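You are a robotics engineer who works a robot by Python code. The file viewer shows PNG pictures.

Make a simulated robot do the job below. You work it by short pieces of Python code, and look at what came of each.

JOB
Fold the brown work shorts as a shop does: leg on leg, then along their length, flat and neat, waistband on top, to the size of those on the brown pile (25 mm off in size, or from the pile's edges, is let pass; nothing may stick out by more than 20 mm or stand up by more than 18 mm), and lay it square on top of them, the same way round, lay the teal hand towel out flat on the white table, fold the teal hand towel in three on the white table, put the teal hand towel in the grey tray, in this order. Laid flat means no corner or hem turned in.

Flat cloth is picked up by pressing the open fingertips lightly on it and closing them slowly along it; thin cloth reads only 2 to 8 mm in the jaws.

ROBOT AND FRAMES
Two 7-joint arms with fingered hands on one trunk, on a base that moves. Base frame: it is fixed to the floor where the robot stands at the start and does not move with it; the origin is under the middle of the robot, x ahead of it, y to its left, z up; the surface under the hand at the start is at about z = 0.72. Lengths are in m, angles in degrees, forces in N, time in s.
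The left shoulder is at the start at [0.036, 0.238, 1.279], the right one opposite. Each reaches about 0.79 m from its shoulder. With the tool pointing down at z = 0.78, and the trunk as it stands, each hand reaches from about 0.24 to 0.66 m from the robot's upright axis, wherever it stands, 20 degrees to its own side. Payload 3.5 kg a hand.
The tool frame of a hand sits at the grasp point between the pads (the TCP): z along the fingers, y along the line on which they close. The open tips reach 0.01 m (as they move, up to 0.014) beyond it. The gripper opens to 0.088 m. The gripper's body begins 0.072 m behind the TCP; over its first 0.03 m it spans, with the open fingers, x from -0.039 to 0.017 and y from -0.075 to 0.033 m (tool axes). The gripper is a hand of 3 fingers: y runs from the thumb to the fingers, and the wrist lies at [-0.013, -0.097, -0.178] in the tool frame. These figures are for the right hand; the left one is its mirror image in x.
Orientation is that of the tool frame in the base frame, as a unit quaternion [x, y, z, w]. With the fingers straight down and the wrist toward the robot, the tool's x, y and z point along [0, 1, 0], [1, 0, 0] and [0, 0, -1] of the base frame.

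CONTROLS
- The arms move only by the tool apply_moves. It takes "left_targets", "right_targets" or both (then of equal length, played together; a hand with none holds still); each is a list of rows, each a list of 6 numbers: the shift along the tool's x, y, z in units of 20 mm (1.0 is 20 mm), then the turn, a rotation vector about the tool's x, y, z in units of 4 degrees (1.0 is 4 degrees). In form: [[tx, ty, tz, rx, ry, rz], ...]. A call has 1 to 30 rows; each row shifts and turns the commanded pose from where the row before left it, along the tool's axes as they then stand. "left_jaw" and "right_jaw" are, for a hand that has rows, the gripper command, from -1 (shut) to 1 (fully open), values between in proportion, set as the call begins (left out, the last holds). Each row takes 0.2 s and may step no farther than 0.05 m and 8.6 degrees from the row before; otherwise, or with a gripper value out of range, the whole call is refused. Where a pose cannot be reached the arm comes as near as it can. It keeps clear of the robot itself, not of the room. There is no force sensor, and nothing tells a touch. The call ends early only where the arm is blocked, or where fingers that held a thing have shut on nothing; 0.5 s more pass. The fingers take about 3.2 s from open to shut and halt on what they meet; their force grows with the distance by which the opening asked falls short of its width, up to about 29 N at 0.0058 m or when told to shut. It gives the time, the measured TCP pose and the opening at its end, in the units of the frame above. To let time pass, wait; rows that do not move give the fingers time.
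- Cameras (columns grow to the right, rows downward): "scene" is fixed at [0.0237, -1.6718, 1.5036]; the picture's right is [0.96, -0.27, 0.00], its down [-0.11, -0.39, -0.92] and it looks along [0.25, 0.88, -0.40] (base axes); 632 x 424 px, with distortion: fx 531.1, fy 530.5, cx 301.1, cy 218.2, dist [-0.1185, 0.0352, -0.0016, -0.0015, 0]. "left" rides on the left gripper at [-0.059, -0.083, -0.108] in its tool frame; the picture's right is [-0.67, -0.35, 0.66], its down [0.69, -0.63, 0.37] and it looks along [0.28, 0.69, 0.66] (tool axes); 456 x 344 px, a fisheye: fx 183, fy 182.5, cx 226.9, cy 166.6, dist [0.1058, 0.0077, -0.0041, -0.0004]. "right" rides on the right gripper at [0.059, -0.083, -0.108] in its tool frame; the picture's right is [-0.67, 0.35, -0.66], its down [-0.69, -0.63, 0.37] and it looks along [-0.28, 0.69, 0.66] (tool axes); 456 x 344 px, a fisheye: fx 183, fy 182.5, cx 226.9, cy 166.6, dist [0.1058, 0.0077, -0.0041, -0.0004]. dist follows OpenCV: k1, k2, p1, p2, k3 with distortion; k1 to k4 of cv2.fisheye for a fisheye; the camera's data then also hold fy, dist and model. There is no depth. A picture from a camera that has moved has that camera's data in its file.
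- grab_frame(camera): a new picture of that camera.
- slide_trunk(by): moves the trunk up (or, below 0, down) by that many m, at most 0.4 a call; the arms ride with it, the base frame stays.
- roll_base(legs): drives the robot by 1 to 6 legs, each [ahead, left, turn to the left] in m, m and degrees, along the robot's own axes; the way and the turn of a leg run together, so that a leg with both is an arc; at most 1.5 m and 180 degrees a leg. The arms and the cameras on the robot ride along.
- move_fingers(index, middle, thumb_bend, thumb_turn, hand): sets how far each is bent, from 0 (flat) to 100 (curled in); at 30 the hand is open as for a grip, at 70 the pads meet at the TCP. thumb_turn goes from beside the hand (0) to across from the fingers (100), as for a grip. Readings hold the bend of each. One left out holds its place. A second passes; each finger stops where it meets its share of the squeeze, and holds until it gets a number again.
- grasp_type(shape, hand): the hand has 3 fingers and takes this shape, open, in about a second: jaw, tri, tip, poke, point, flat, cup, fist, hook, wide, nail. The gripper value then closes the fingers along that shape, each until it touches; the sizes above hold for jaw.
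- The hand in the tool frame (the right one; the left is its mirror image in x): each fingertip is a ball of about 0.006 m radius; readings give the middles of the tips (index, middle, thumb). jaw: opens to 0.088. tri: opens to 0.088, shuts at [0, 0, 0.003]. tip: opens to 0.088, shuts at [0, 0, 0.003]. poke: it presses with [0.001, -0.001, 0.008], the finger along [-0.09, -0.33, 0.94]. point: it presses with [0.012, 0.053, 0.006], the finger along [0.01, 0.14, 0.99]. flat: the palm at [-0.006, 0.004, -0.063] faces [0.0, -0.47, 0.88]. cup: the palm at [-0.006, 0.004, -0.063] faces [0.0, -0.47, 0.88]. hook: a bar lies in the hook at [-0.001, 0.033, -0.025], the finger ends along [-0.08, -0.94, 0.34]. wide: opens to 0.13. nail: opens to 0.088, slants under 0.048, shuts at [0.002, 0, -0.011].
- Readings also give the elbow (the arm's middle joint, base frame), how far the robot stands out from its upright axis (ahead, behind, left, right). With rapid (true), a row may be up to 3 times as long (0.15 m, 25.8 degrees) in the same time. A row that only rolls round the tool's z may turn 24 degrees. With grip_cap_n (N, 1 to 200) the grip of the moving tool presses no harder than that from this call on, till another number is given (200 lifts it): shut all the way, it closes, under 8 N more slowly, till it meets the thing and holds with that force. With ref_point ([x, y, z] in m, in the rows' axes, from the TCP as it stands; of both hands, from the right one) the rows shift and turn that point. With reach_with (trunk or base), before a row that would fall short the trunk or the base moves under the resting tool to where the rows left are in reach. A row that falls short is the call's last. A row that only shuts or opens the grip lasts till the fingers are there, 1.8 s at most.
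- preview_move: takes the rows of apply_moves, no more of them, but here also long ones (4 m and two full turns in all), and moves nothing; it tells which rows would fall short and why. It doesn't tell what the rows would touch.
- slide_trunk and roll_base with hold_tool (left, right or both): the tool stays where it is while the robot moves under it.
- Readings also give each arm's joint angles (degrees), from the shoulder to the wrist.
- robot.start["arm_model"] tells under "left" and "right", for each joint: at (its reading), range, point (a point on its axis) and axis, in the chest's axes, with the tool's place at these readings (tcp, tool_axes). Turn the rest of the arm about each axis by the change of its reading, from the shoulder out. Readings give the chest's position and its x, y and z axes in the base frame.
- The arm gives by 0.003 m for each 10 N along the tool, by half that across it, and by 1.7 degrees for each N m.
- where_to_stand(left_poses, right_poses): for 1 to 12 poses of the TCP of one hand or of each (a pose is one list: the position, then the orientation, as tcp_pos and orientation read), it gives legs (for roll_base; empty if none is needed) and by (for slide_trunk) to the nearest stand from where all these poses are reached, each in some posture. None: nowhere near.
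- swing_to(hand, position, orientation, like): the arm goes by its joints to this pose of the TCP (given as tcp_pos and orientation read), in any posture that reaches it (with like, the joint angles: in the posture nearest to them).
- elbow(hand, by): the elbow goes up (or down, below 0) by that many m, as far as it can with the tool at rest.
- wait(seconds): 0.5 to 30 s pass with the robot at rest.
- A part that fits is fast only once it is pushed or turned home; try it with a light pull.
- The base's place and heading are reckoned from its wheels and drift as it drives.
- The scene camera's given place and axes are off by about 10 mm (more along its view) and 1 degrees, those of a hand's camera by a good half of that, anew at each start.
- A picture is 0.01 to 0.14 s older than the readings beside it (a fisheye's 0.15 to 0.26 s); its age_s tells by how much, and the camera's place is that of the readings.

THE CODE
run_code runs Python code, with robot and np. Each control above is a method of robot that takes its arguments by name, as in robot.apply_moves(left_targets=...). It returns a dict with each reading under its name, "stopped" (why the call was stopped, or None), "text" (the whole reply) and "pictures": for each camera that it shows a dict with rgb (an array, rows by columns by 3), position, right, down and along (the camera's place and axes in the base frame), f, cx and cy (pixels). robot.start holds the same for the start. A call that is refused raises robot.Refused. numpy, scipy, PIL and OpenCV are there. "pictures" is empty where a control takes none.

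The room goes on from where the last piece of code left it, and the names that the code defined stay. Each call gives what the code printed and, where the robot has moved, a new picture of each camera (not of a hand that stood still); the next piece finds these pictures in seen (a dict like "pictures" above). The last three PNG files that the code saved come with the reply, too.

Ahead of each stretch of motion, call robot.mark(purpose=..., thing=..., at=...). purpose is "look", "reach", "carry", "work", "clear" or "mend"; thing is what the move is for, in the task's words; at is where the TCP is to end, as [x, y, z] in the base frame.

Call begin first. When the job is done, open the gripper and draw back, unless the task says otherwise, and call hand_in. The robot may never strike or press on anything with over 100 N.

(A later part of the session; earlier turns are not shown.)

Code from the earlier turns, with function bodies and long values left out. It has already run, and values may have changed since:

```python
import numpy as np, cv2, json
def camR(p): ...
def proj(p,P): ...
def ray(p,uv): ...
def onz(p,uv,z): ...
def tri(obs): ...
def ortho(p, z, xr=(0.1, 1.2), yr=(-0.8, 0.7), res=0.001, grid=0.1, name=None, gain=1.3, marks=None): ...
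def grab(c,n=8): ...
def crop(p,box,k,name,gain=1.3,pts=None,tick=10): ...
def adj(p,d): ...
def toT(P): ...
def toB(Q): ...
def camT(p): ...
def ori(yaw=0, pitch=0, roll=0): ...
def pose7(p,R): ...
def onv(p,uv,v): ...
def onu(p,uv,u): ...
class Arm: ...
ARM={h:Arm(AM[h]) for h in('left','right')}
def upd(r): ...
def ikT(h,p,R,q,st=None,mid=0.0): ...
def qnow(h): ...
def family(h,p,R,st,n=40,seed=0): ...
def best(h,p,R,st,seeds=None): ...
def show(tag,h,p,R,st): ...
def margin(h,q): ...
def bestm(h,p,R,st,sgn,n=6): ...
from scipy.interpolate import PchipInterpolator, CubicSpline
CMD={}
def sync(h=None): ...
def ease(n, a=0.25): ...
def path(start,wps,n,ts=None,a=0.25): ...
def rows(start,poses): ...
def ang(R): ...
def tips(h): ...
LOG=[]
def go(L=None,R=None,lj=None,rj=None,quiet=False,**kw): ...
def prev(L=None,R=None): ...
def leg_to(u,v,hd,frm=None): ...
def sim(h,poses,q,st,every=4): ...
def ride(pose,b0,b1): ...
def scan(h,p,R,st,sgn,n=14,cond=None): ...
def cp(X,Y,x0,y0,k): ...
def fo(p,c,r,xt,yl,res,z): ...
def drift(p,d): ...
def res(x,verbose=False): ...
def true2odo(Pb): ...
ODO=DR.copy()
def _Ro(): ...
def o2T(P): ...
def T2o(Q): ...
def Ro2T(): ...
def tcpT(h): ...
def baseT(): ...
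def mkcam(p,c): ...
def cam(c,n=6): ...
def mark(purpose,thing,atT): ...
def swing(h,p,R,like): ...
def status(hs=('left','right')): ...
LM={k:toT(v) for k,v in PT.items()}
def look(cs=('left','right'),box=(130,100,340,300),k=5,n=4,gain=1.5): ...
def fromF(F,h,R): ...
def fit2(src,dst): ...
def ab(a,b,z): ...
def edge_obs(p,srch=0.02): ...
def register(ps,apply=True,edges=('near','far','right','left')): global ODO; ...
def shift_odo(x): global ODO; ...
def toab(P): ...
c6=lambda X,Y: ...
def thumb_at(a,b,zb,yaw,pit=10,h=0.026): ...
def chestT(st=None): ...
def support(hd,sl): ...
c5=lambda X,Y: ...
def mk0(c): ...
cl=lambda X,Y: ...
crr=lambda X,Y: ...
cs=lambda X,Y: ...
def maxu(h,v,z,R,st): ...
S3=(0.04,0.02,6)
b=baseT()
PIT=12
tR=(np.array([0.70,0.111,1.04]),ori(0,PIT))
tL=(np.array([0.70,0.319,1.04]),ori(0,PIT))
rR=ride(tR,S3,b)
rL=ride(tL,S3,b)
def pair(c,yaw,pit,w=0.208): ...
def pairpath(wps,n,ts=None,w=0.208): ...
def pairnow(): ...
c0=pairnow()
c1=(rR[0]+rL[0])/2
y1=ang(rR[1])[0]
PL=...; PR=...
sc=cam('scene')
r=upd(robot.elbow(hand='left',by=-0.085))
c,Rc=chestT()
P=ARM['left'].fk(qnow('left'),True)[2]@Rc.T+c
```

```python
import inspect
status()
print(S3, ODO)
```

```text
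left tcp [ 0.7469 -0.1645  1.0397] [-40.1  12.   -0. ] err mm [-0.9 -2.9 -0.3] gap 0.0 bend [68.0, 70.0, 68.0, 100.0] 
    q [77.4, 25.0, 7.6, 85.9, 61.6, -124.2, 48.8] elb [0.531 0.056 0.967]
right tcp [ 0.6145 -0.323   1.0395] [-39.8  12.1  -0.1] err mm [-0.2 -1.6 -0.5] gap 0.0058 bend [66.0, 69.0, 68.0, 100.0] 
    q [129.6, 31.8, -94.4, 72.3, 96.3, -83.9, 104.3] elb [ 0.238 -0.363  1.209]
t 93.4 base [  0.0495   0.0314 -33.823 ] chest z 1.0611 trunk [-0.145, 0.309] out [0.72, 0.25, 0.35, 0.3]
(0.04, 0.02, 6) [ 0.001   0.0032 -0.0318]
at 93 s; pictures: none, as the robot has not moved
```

```python
mark('carry','brown work shorts',[0.70,0.111,1.04])
print(leg_to(*S3))
r=upd(robot.roll_base(legs=[leg_to(*S3)])); sync(); status()
sc=cam('scene'); crop(sc,(130,60,480,300),4,'s.png',1.3,pts=proj(sc,np.r_[tips('left'),tips('right')]),tick=20)
o=look(box=(0,0,456,344),k=3)
```

```text
[-0.006591882498550571, -0.013610391264928778, 39.82304415707176]
left tcp [0.6974 0.3283 1.0398] [ 0.8 12.1  0.1] err mm [0. 0. 0.] gap 0.0 bend [69.0, 70.0, 68.0, 100.0] 
    q [77.4, 25.1, 7.4, 85.9, 61.4, -124.1, 48.8] elb [0.388 0.354 0.967]
right tcp [0.7004 0.1221 1.0389] [ 0.9 12.  -0.1] err mm [0. 0. 0.] gap 0.005 bend [66.0, 70.0, 69.0, 99.0] 
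    q [129.5, 31.8, -94.4, 72.2, 96.3, -83.9, 104.3] elb [ 0.44  -0.154  1.209]
t 95.8 base [0.0371 0.0188 7.077 ] chest z 1.0611 trunk [-0.145, 0.31] out [0.73, 0.26, 0.35, 0.3]
at 97 s; pictures: scene, right, left, s.png, left.png, right.png
```

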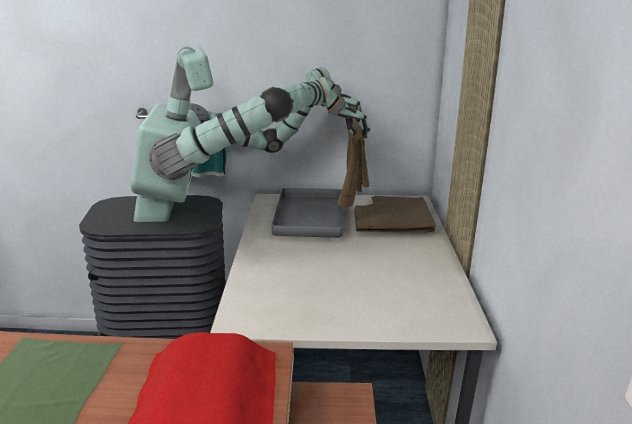

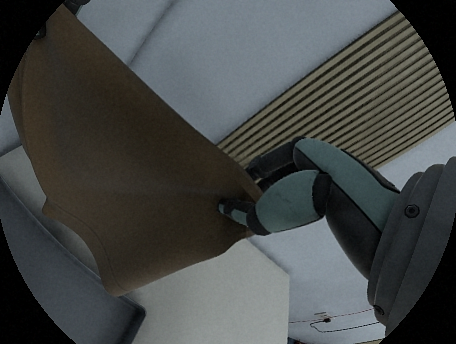

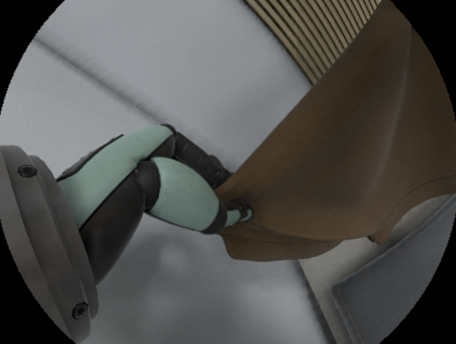

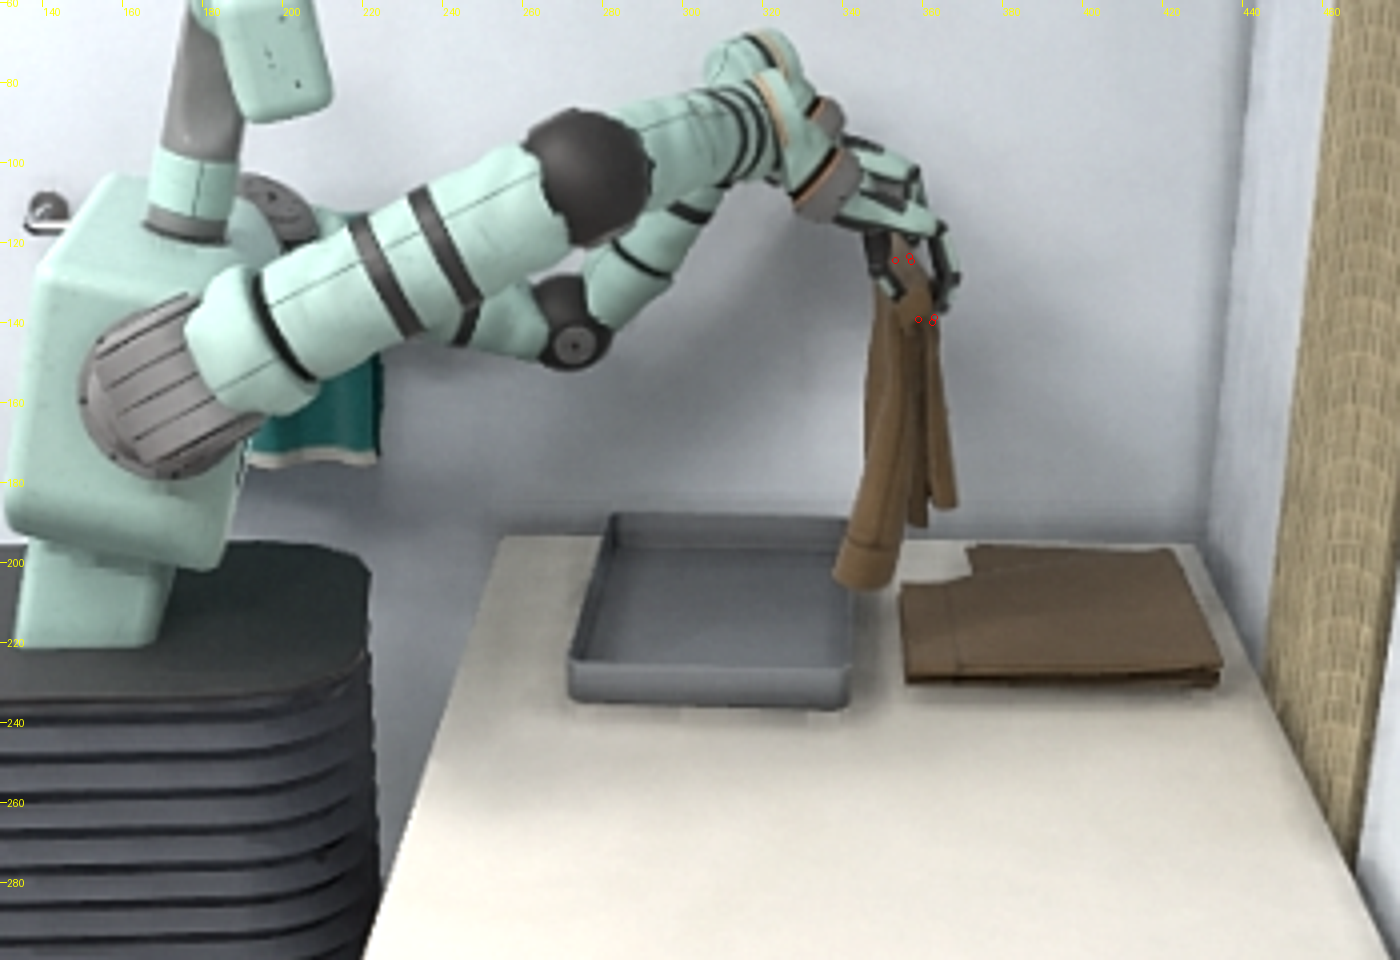

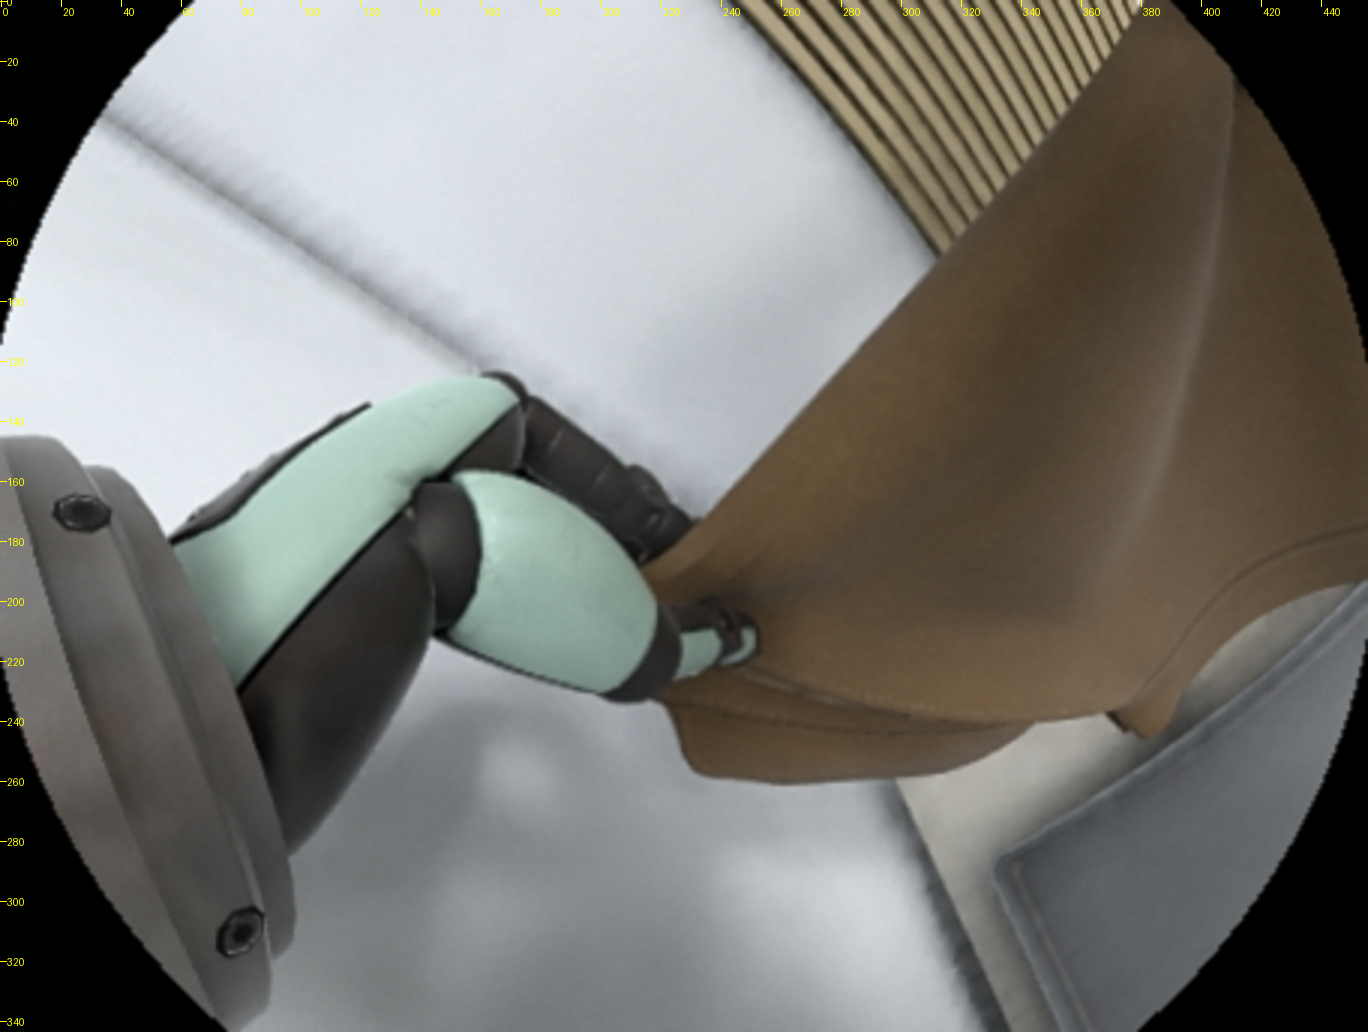

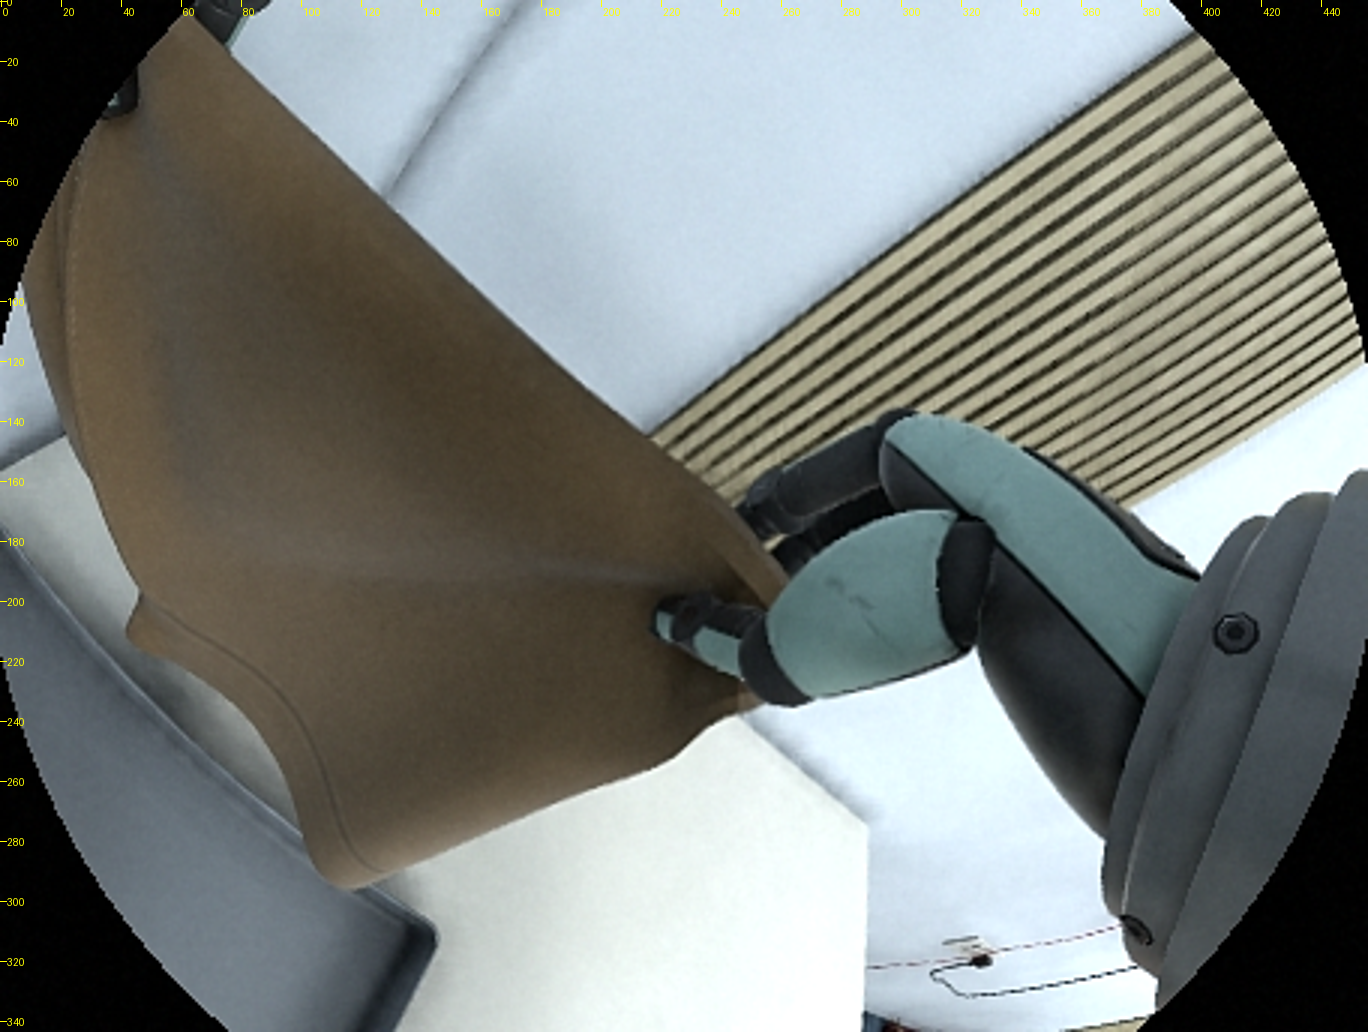

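```python
print({k:np.round(v,3).tolist() for k,v in LM.items()})
Lc,Rc=cam('left',8),cam('right',8)
def overlay(p,box,k,name,gain=1.5,segs=None):
    P=[]
    T=[(0.306,0.437),(1.006,0.437),(1.006,-0.523),(0.306,-0.523),(0.306,0.437)]
    Y=[(0.412,0.045),(0.645,0.037),(0.658,0.390),(0.422,0.398),(0.412,0.045)]
    for Q,z in((T,0.7202),(Y,0.762)):
        for a,b in zip(Q[:-1],Q[1:]):
            for t in np.linspace(0,1,15): P.append([a[0]+(b[0]-a[0])*t,a[1]+(b[1]-a[1])*t,z])
    if segs is not None: P+=list(segs)
    return crop(p,box,k,name,gain,pts=proj(p,np.array(P)),tick=20)
overlay(Lc,(240,160,456,344),6,'left.png'); overlay(Rc,(0,130,320,344),5,'right.png')
```

```text
{'T': [0.656, -0.034, 0.727], 'crotch': [0.656, -0.263, 0.724], 'hFi': [0.69, -0.453, 0.725], 'hFo': [0.972, -0.454, 0.73], 'hNi': [0.621, -0.453, 0.725], 'hNo': [0.339, -0.451, 0.729], 'nF': [0.941, -0.264, 0.728], 'nN': [0.371, -0.261, 0.725], 'pFL': [0.968, 0.351, 0.747], 'pFR': [0.964, 0.079, 0.751], 'pWL': [0.701, 0.266, 0.744], 'pWR': [0.699, 0.073, 0.741], 'tFL': [1.008, 0.437, 0.72], 'tFR': [1.005, -0.523, 0.72], 'tNL': [0.305, 0.437, 0.72], 'tNR': [0.307, -0.522, 0.72], 'wF': [0.853, 0.026, 0.731], 'wN': [0.464, 0.026, 0.739], 'wS': [0.46, -0.013, 0.729], 'yFL': [0.658, 0.39, 0.761], 'yFR': [0.645, 0.037, 0.763], 'yNL': [0.422, 0.398, 0.761], 'yNR': [0.412, 0.045, 0.763]}
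at 97 s; pictures: left.png, right.png
```

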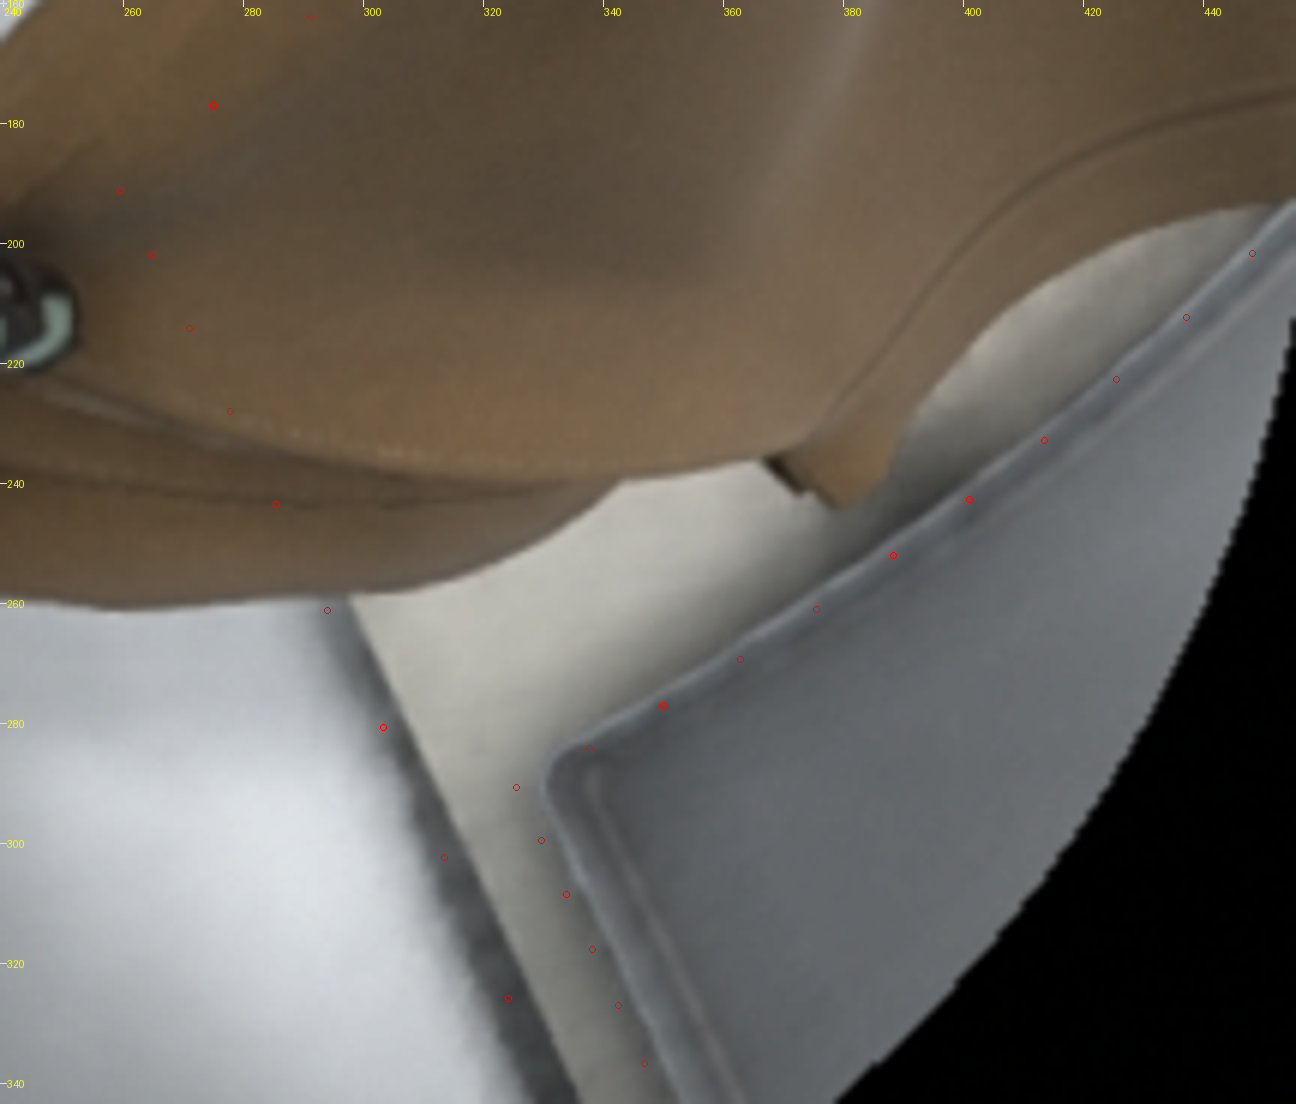

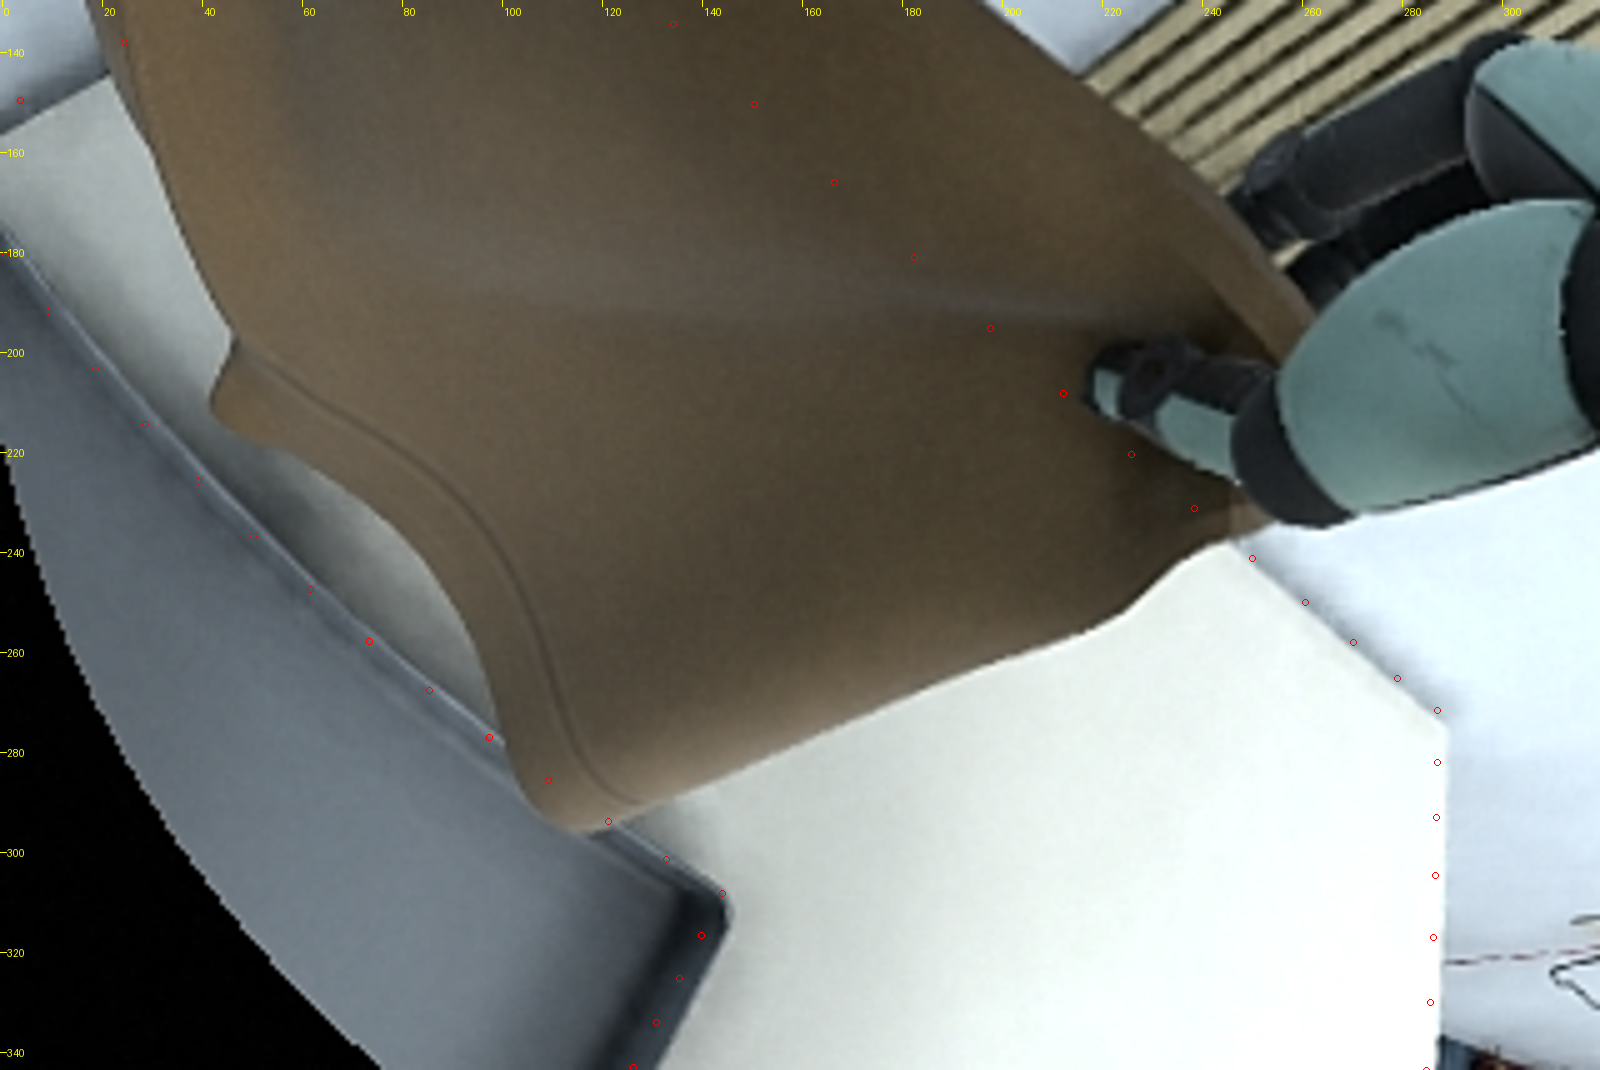

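```python
x=register([Lc,Rc],apply=True); sync(); status()
Lc,Rc=cam('left',8),cam('right',8); sc=cam('scene',8)
x=register([Lc,Rc],apply=False)
overlay(Lc,(240,160,456,344),6,'left.png'); overlay(Rc,(0,130,320,344),5,'right.png')
crop(sc,(320,100,440,240),9,'s.png',1.6,pts=proj(sc,np.r_[tips('left'),tips('right')]))
```

```text
far 13 off mm 5.1 res -0.0 1.05
right 12 off mm -14.6 res -0.31 0.27
left 6 off mm 9.9 res -0.31 0.16
corr [-0.3  0.2] 0.87
left tcp [0.6923 0.3386 1.0398] [ 1.7 12.1  0.1] err mm [0. 0. 0.] gap 0.0 bend [69.0, 70.0, 68.0, 100.0] 
    q [77.4, 25.1, 7.4, 85.9, 61.4, -124.1, 48.8] elb [0.383 0.36  0.967]
right tcp [0.6985 0.1324 1.0389] [ 1.7 12.  -0.1] err mm [0. 0. 0.] gap 0.005 bend [66.0, 70.0, 69.0, 99.0] 
    q [129.5, 31.8, -94.4, 72.2, 96.3, -83.9, 104.3] elb [ 0.443 -0.147  1.209]
t 95.8 base [0.0368 0.019  7.9512] chest z 1.0611 trunk [-0.145, 0.31] out [0.73, 0.26, 0.35, 0.3]
far 14 off mm 0.4 res 0.04 0.91
right 11 off mm -3.1 res -0.52 0.36
left 5 off mm -0.8 res -0.39 0.16
corr [-0.6 -1.1] 0.11
at 97 s; pictures: left.png, right.png, s.png
```

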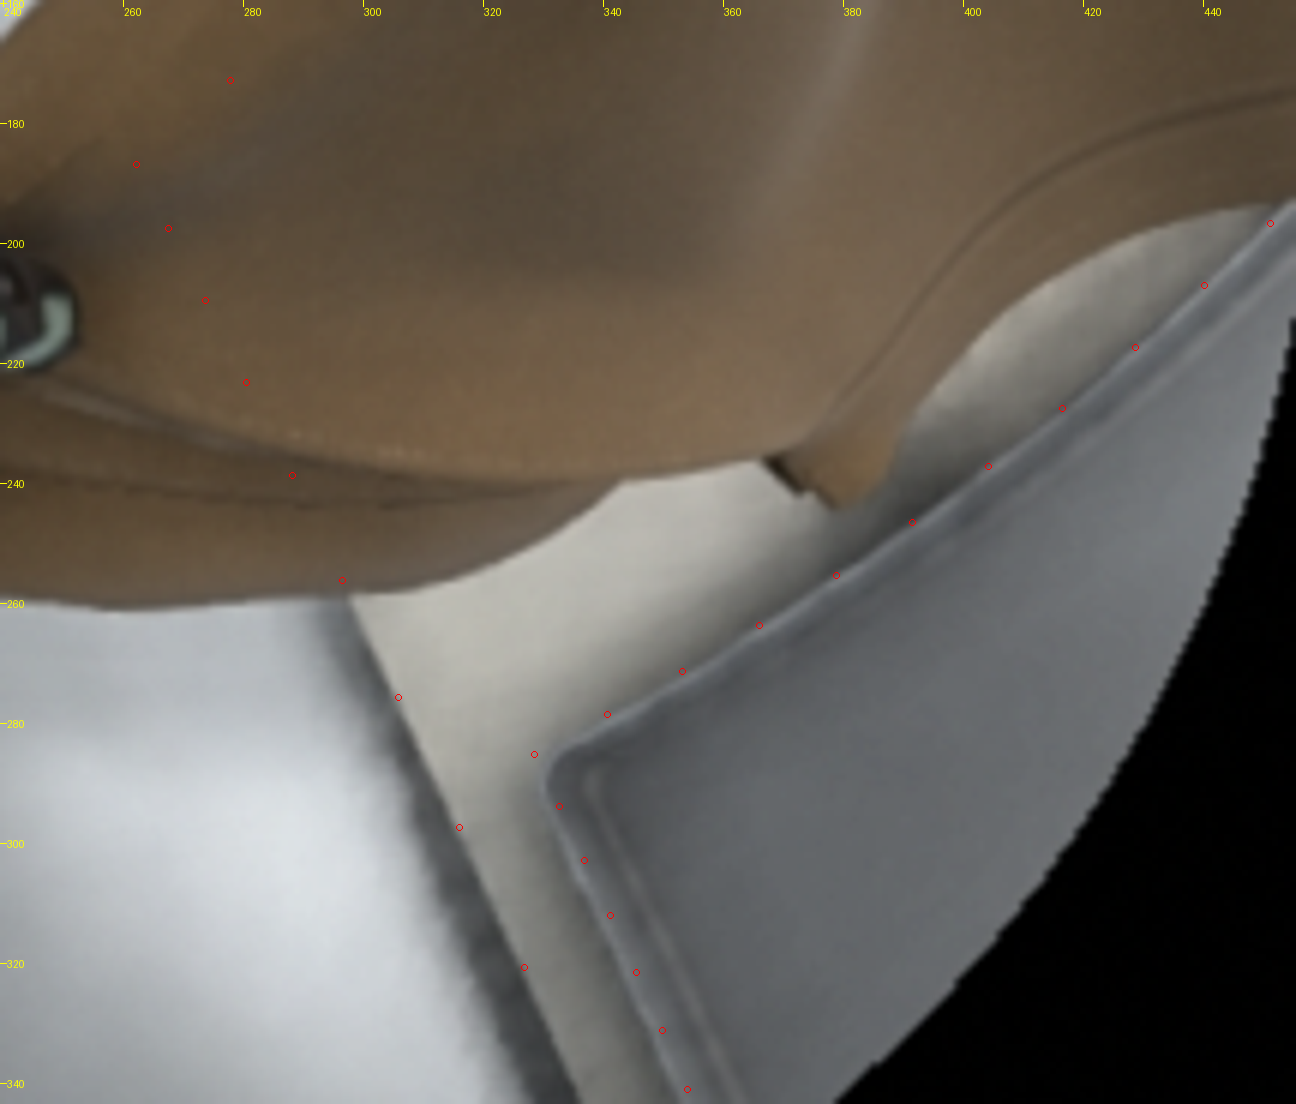

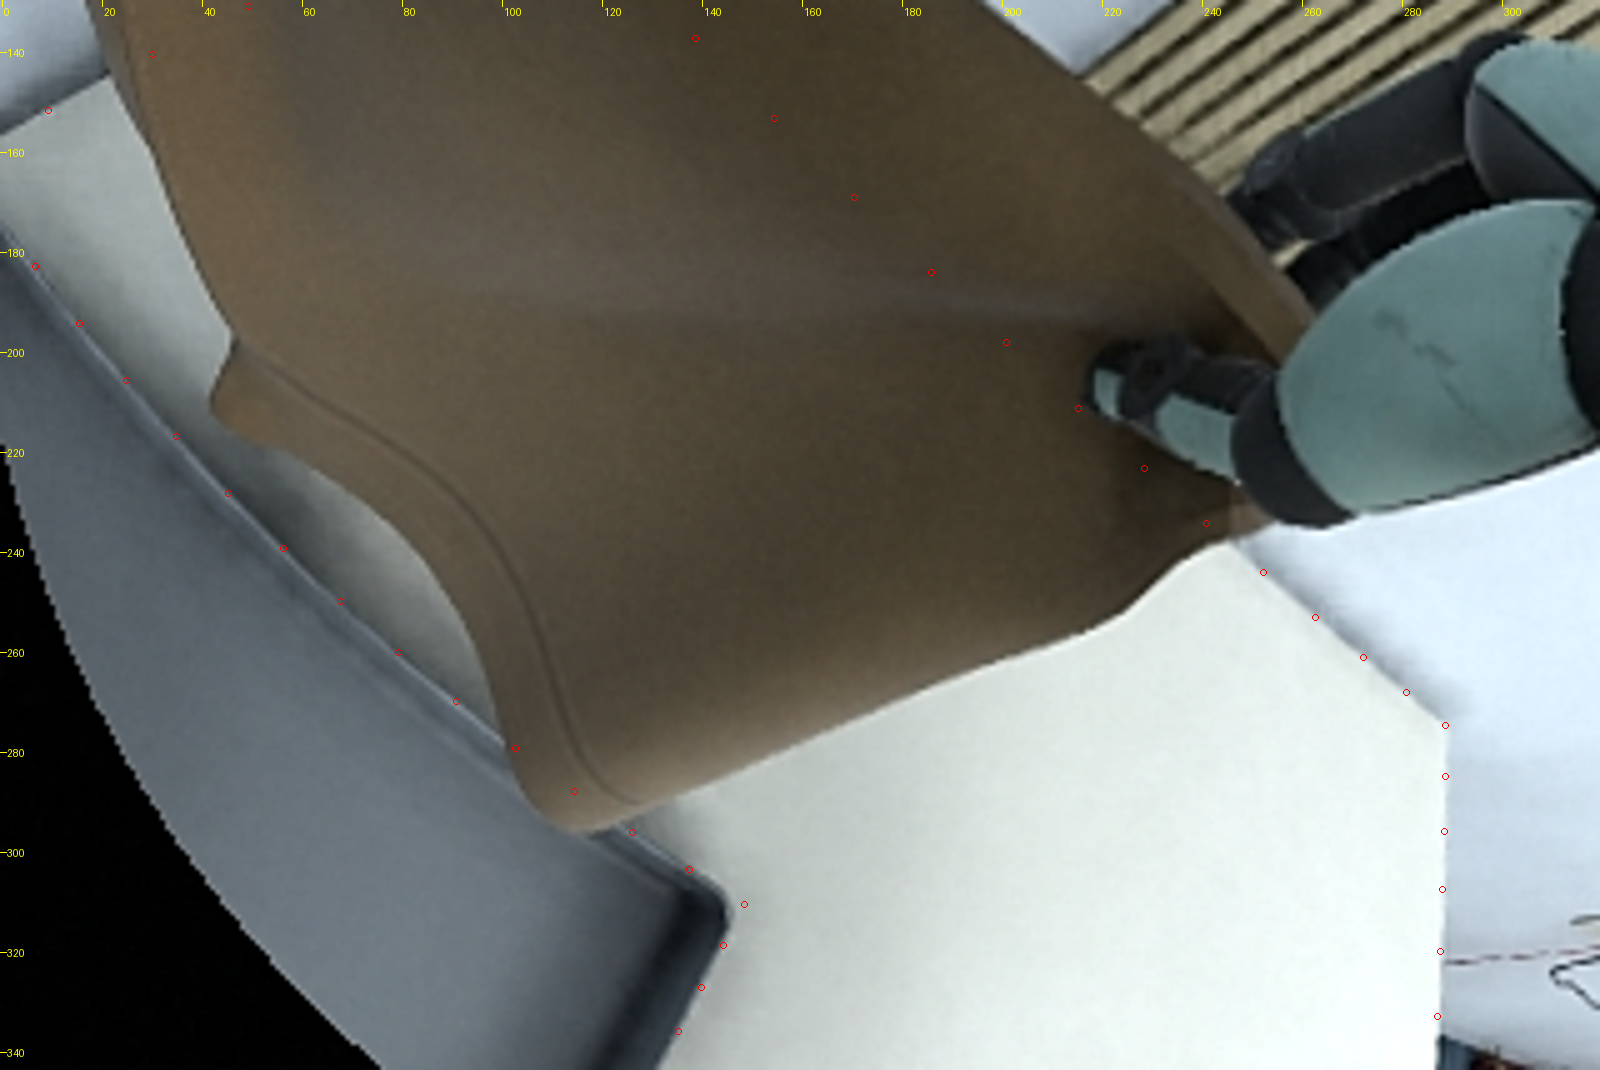

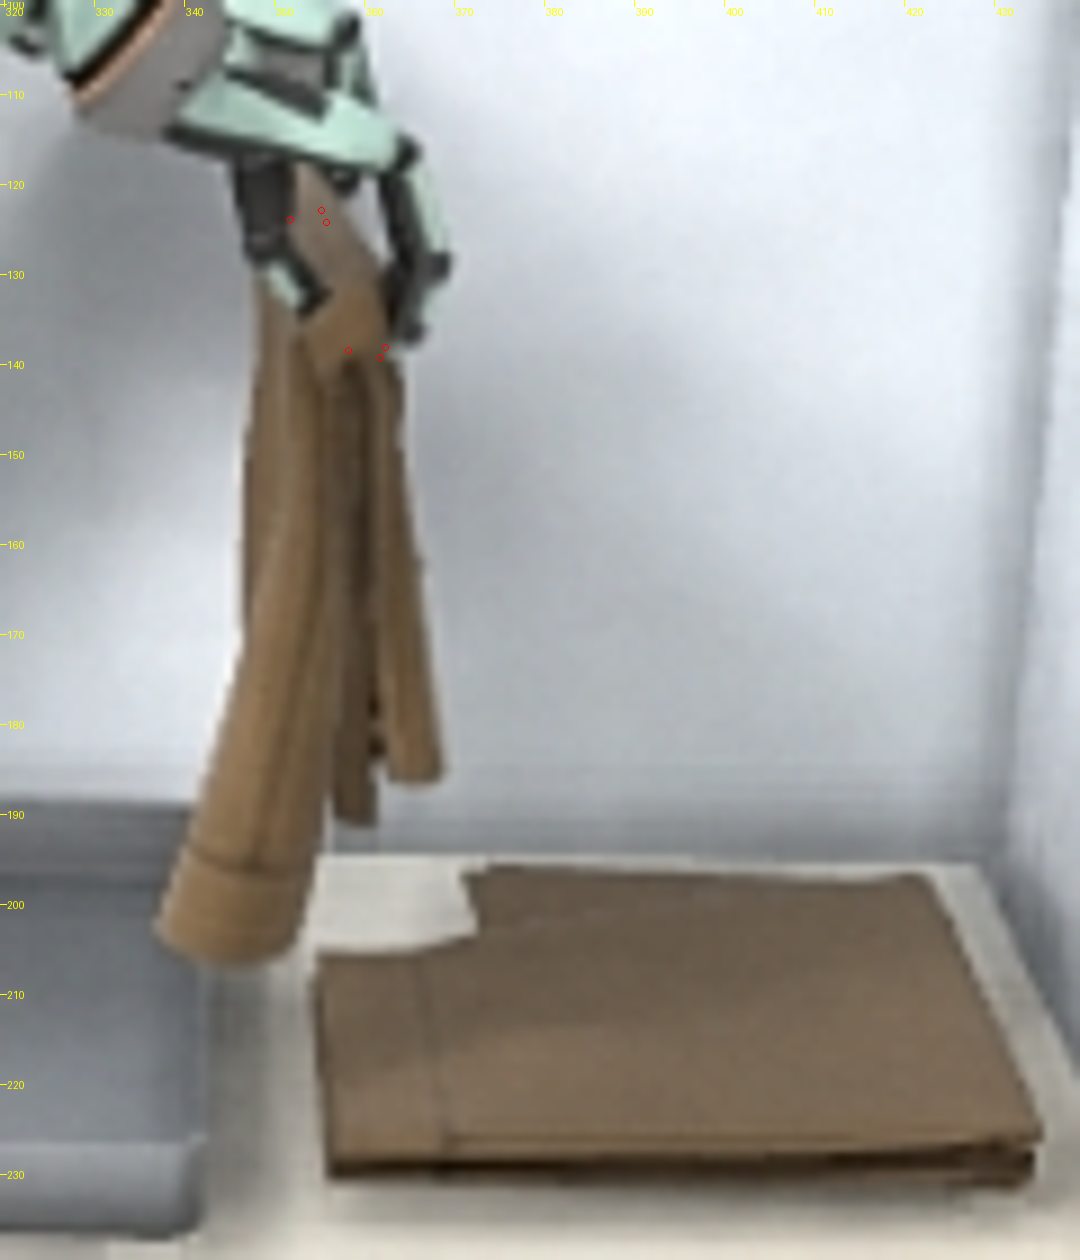

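```python
print('waist outer', tri([(Lc,cp(840,505,240,160,6)),(Rc,cp(212,408,0,130,5))]))
print('waist outer 2', tri([(Lc,cp(765,458,240,160,6)),(Rc,cp(236,340,0,130,5))]))
print('waist centre', tri([(sc,cp(215,965,320,100,9)),(Rc,cp(585,832,0,130,5))]))
print('waist centre b', tri([(sc,cp(160,930,320,100,9)),(Rc,cp(520,790,0,130,5))]))
for nm,X,Y,v in(('loop near',158,925,0.11),('loop far',302,935,0.11),('loop bottom',240,968,0.09),('hem1',358,826,0.135),('hem2',415,783,0.16),('ridge end',322,378,0.09)):
    print(nm,onv(sc,cp(X,Y,320,100,9),v))
print(pairnow())
```

```text
waist outer (array([0.6598, 0.2774, 0.807 ]), [array([0.1, 0.2]), array([ 0.2, -0.1])])
waist outer 2 (array([0.6763, 0.2848, 0.8205]), [array([0.4, 0.7]), array([ 0.6, -0.5])])
waist centre (array([0.6425, 0.1122, 0.8017]), [array([-2.8,  0.3]), array([ 3.4, -5.2])])
waist centre b (array([0.6318, 0.1371, 0.8068]), [array([ 0.1, -0. ]), array([-0. ,  0.2])])
loop near [[0.6297 0.11   0.8199]]
loop far [[0.6842 0.11   0.8166]]
loop bottom [[0.6602 0.09   0.8112]]
hem1 [[0.7054 0.135  0.8514]]
hem2 [[0.7285 0.16   0.8597]]
ridge end [[0.6823 0.09   1.0394]]
[np.float64(0.69540700104745), np.float64(0.2355004430162882), np.float64(1.0393499999999998), np.float64(1.6998769100188724), np.float64(12.1)]
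at 97 s; pictures: none, as the robot has not moved
```

```python
b=baseT(); print(b)
qs={}
for h in('left','right'):
    q=qnow(h); 
    sts=[(b[0],b[1],b[2],s) for s in np.linspace(-0.2,-0.343,8)]
    q=sim(h,[CMD[h]]*8,q,sts,every=4); qs[h]=q
st=(b[0],b[1],b[2],-0.343)
c0=pairnow()
W=[c0,[0.718,0.215,0.978,0,12],[0.772,0.215,0.932,0,10],[0.85,0.215,0.855,0,16],[0.918,0.215,0.772,0,30]]
PL,PR=pairpath(W,24)
for u0 in(b[0],0.05,0.08):
    print('u0',u0)
    for h,P in(('left',PL),('right',PR)): sim(h,P,qs[h],(u0,b[1],b[2],-0.343),every=6)
```

```text
[0.0368 0.019  7.9512]
left 3 [0.692 0.339 1.04 ] e0.000 m30 [  89.   31.    5.   83.   72. -133.   57.] [0.41 0.37 0.95]
left 7 [0.692 0.339 1.04 ] e0.000 m23 [ 108.   42.   -5.   76.   89. -140.   68.] [0.43 0.39 0.94]
right 3 [0.698 0.132 1.039] e0.000 m35 [134.  33. -85.  69. 100. -96. 102.] [ 0.46 -0.15  1.15]
right 7 [0.698 0.132 1.039] e0.000 m25 [ 144.   32.  -75.   60.  106. -110.   99.] [ 0.47 -0.13  1.08]
u0 0.036814469150611796
left 5 [0.708 0.322 0.995] e0.000 m42 [ 104.   50.  -19.   80.   91. -122.   66.] [0.42 0.43 0.93]
left 11 [0.772 0.319 0.932] e0.000 m60 [ 104.   45.  -26.   66.   80. -103.   52.] [0.43 0.41 0.92]
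left 17 [0.872 0.319 0.83 ] e0.000 m39 [102.  35. -31.  41.  60. -63.  30.] [0.45 0.36 0.89]
left 23 [0.918 0.319 0.772] e0.000 m9 [106.  24. -32.  11.  59. -28.   3.] [0.46 0.3  0.89]
right 5 [0.709 0.114 0.995] e0.000 m33 [ 137.   36.  -72.   70.  101. -112.  105.] [ 0.49 -0.16  1.05]
right 11 [0.772 0.111 0.932] e0.000 m41 [ 128.   31.  -69.   58.   90. -101.   93.] [ 0.51 -0.14  1.01]
right 17 [0.872 0.111 0.83 ] e0.000 m31 [118.  20. -72.  34.  65. -70.  77.] [ 0.51 -0.09  0.94]
right 21 [0.911 0.111 0.781] e0.003 m9 [115.   8. -78.  11.  53. -47.  73.] [ 0.49 -0.04  0.9 ]
right 22 [0.915 0.111 0.777] e0.004 m9 [115.   8. -79.  11.  52. -46.  75.] [ 0.49 -0.04  0.9 ]
right 23 [0.918 0.111 0.772] e0.006 m6 [114.   7. -83.   9.  53. -43.  76.] [ 0.48 -0.04  0.89]
u0 0.05
left 5 [0.708 0.322 0.995] e0.000 m41 [ 104.   53.  -21.   84.   94. -122.   69.] [0.42 0.44 0.93]
left 11 [0.772 0.319 0.932] e0.000 m59 [ 103.   48.  -28.   71.   83. -105.   55.] [0.43 0.42 0.92]
left 17 [0.872 0.319 0.83 ] e0.000 m47 [ 99.  38. -32.  50.  61. -67.  35.] [0.45 0.38 0.88]
left 23 [0.918 0.319 0.772] e0.000 m32 [ 97.  31. -35.  35.  49. -37.  25.] [0.46 0.35 0.85]
right 5 [0.709 0.114 0.995] e0.000 m32 [ 138.   38.  -72.   74.  103. -113.  108.] [ 0.5  -0.16  1.06]
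right 11 [0.772 0.111 0.932] e0.000 m41 [ 129.   33.  -70.   63.   92. -103.   97.] [ 0.52 -0.15  1.01]
right 17 [0.872 0.111 0.83 ] e0.000 m41 [118.  24. -72.  43.  65. -75.  84.] [ 0.53 -0.11  0.94]
right 23 [0.918 0.111 0.772] e0.000 m23 [112.  14. -76.  25.  44. -53.  85.] [ 0.52 -0.07  0.89]
u0 0.08
left 5 [0.708 0.322 0.995] e0.000 m41 [ 103.   59.  -24.   91.  101. -123.   75.] [0.43 0.46 0.94]
left 11 [0.772 0.319 0.932] e0.000 m57 [ 101.   54.  -31.   81.   89. -106.   62.] [0.45 0.45 0.92]
left 17 [0.872 0.319 0.83 ] e0.000 m62 [ 94.  44. -34.  64.  63. -72.  44.] [0.47 0.41 0.86]
left 23 [0.918 0.319 0.772] e0.000 m52 [ 89.  38. -37.  54.  46. -46.  40.] [0.47 0.39 0.83]
right 5 [0.709 0.114 0.995] e0.000 m29 [ 140.   40.  -75.   81.  108. -115.  114.] [ 0.52 -0.17  1.07]
right 11 [0.772 0.111 0.932] e0.000 m39 [ 130.   37.  -72.   72.   96. -107.  105.] [ 0.55 -0.16  1.02]
right 17 [0.872 0.111 0.83 ] e0.000 m52 [117.  29. -74.  58.  67. -83.  94.] [ 0.56 -0.14  0.94]
right 23 [0.918 0.111 0.772] e0.000 m46 [110.  23. -76.  48.  43. -68.  97.] [ 0.56 -0.12  0.89]
at 97 s; pictures: none, as the robot has not moved
```

```python
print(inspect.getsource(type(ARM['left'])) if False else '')
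for r in LOG:
    try:
        print(round(r['time'],1),np.round(r['left_tcp_pos'],3) if 'left_tcp_pos' in r else '',np.round(r['left_joint angles']).astype(int),np.round(r['left_elbow'],2),'|',np.round(r['right_joint angles']).astype(int),round(r['chest position'][2],3))
    except Exception as e: print(e, list(r.keys())); break
print([ (j['range']) for j in robot.start['arm_model']['left']['joints']] if 'joints' in robot.start['arm_model']['left'] else robot.start['arm_model']['left'])
```

```text
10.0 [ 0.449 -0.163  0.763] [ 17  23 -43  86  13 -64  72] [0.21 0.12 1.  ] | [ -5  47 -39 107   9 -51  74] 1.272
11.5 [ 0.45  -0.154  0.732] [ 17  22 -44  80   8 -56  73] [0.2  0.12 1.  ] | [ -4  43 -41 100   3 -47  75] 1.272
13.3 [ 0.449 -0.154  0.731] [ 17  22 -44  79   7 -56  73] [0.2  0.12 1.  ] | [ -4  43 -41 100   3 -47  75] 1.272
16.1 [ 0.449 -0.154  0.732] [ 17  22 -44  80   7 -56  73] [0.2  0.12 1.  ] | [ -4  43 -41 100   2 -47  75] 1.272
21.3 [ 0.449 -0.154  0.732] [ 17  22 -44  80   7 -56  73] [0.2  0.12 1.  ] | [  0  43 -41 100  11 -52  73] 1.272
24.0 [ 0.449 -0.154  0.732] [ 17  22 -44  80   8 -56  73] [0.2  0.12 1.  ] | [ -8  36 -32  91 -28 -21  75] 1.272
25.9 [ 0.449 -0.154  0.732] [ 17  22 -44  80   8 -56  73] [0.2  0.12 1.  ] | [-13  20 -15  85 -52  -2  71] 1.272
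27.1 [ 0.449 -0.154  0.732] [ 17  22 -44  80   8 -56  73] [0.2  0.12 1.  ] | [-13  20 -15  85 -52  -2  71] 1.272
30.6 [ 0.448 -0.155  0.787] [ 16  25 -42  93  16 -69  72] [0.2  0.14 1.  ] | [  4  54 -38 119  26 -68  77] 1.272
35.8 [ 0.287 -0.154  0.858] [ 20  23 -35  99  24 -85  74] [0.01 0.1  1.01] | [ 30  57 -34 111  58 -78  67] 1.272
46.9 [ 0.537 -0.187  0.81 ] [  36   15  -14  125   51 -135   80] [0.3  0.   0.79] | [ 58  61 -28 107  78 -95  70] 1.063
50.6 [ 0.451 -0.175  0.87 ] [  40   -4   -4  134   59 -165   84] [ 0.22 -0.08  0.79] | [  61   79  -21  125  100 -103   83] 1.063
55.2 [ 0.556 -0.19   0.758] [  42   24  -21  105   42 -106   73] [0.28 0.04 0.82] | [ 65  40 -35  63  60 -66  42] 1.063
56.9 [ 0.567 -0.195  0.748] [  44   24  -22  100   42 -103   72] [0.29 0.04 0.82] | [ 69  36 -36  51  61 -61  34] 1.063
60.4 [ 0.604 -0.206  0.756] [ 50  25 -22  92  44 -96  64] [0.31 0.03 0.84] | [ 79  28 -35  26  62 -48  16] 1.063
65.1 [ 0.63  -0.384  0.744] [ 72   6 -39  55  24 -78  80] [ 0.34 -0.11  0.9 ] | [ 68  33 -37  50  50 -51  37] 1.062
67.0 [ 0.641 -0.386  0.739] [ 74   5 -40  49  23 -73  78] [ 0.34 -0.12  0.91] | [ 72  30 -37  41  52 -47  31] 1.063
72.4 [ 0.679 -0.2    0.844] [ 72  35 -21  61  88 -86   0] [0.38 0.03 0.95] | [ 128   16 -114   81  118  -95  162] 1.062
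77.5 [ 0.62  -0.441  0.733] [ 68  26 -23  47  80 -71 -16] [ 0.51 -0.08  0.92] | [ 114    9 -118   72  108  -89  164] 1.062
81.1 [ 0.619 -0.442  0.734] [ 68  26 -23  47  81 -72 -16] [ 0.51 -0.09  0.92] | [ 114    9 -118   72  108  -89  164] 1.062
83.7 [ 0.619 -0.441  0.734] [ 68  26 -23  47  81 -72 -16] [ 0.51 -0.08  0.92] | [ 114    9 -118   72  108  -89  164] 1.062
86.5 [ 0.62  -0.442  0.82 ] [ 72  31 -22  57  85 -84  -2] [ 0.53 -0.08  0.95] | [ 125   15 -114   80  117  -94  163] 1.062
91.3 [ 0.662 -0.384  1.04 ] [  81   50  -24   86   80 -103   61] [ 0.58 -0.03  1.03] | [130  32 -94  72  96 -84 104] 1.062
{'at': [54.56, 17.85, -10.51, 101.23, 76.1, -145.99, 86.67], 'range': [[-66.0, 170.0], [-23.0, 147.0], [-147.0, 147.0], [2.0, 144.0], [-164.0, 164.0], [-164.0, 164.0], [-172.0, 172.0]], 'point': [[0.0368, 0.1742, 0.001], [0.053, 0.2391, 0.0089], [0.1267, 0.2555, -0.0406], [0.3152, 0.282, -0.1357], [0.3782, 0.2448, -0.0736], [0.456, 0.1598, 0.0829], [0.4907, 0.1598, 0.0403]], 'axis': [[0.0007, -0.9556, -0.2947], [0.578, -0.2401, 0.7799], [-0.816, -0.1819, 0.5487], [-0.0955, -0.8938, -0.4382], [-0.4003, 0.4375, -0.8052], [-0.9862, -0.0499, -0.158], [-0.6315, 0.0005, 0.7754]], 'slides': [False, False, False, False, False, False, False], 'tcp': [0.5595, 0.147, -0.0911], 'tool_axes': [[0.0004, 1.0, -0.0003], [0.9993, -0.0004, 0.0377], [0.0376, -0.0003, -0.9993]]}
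at 97 s; pictures: none, as the robot has not moved
```

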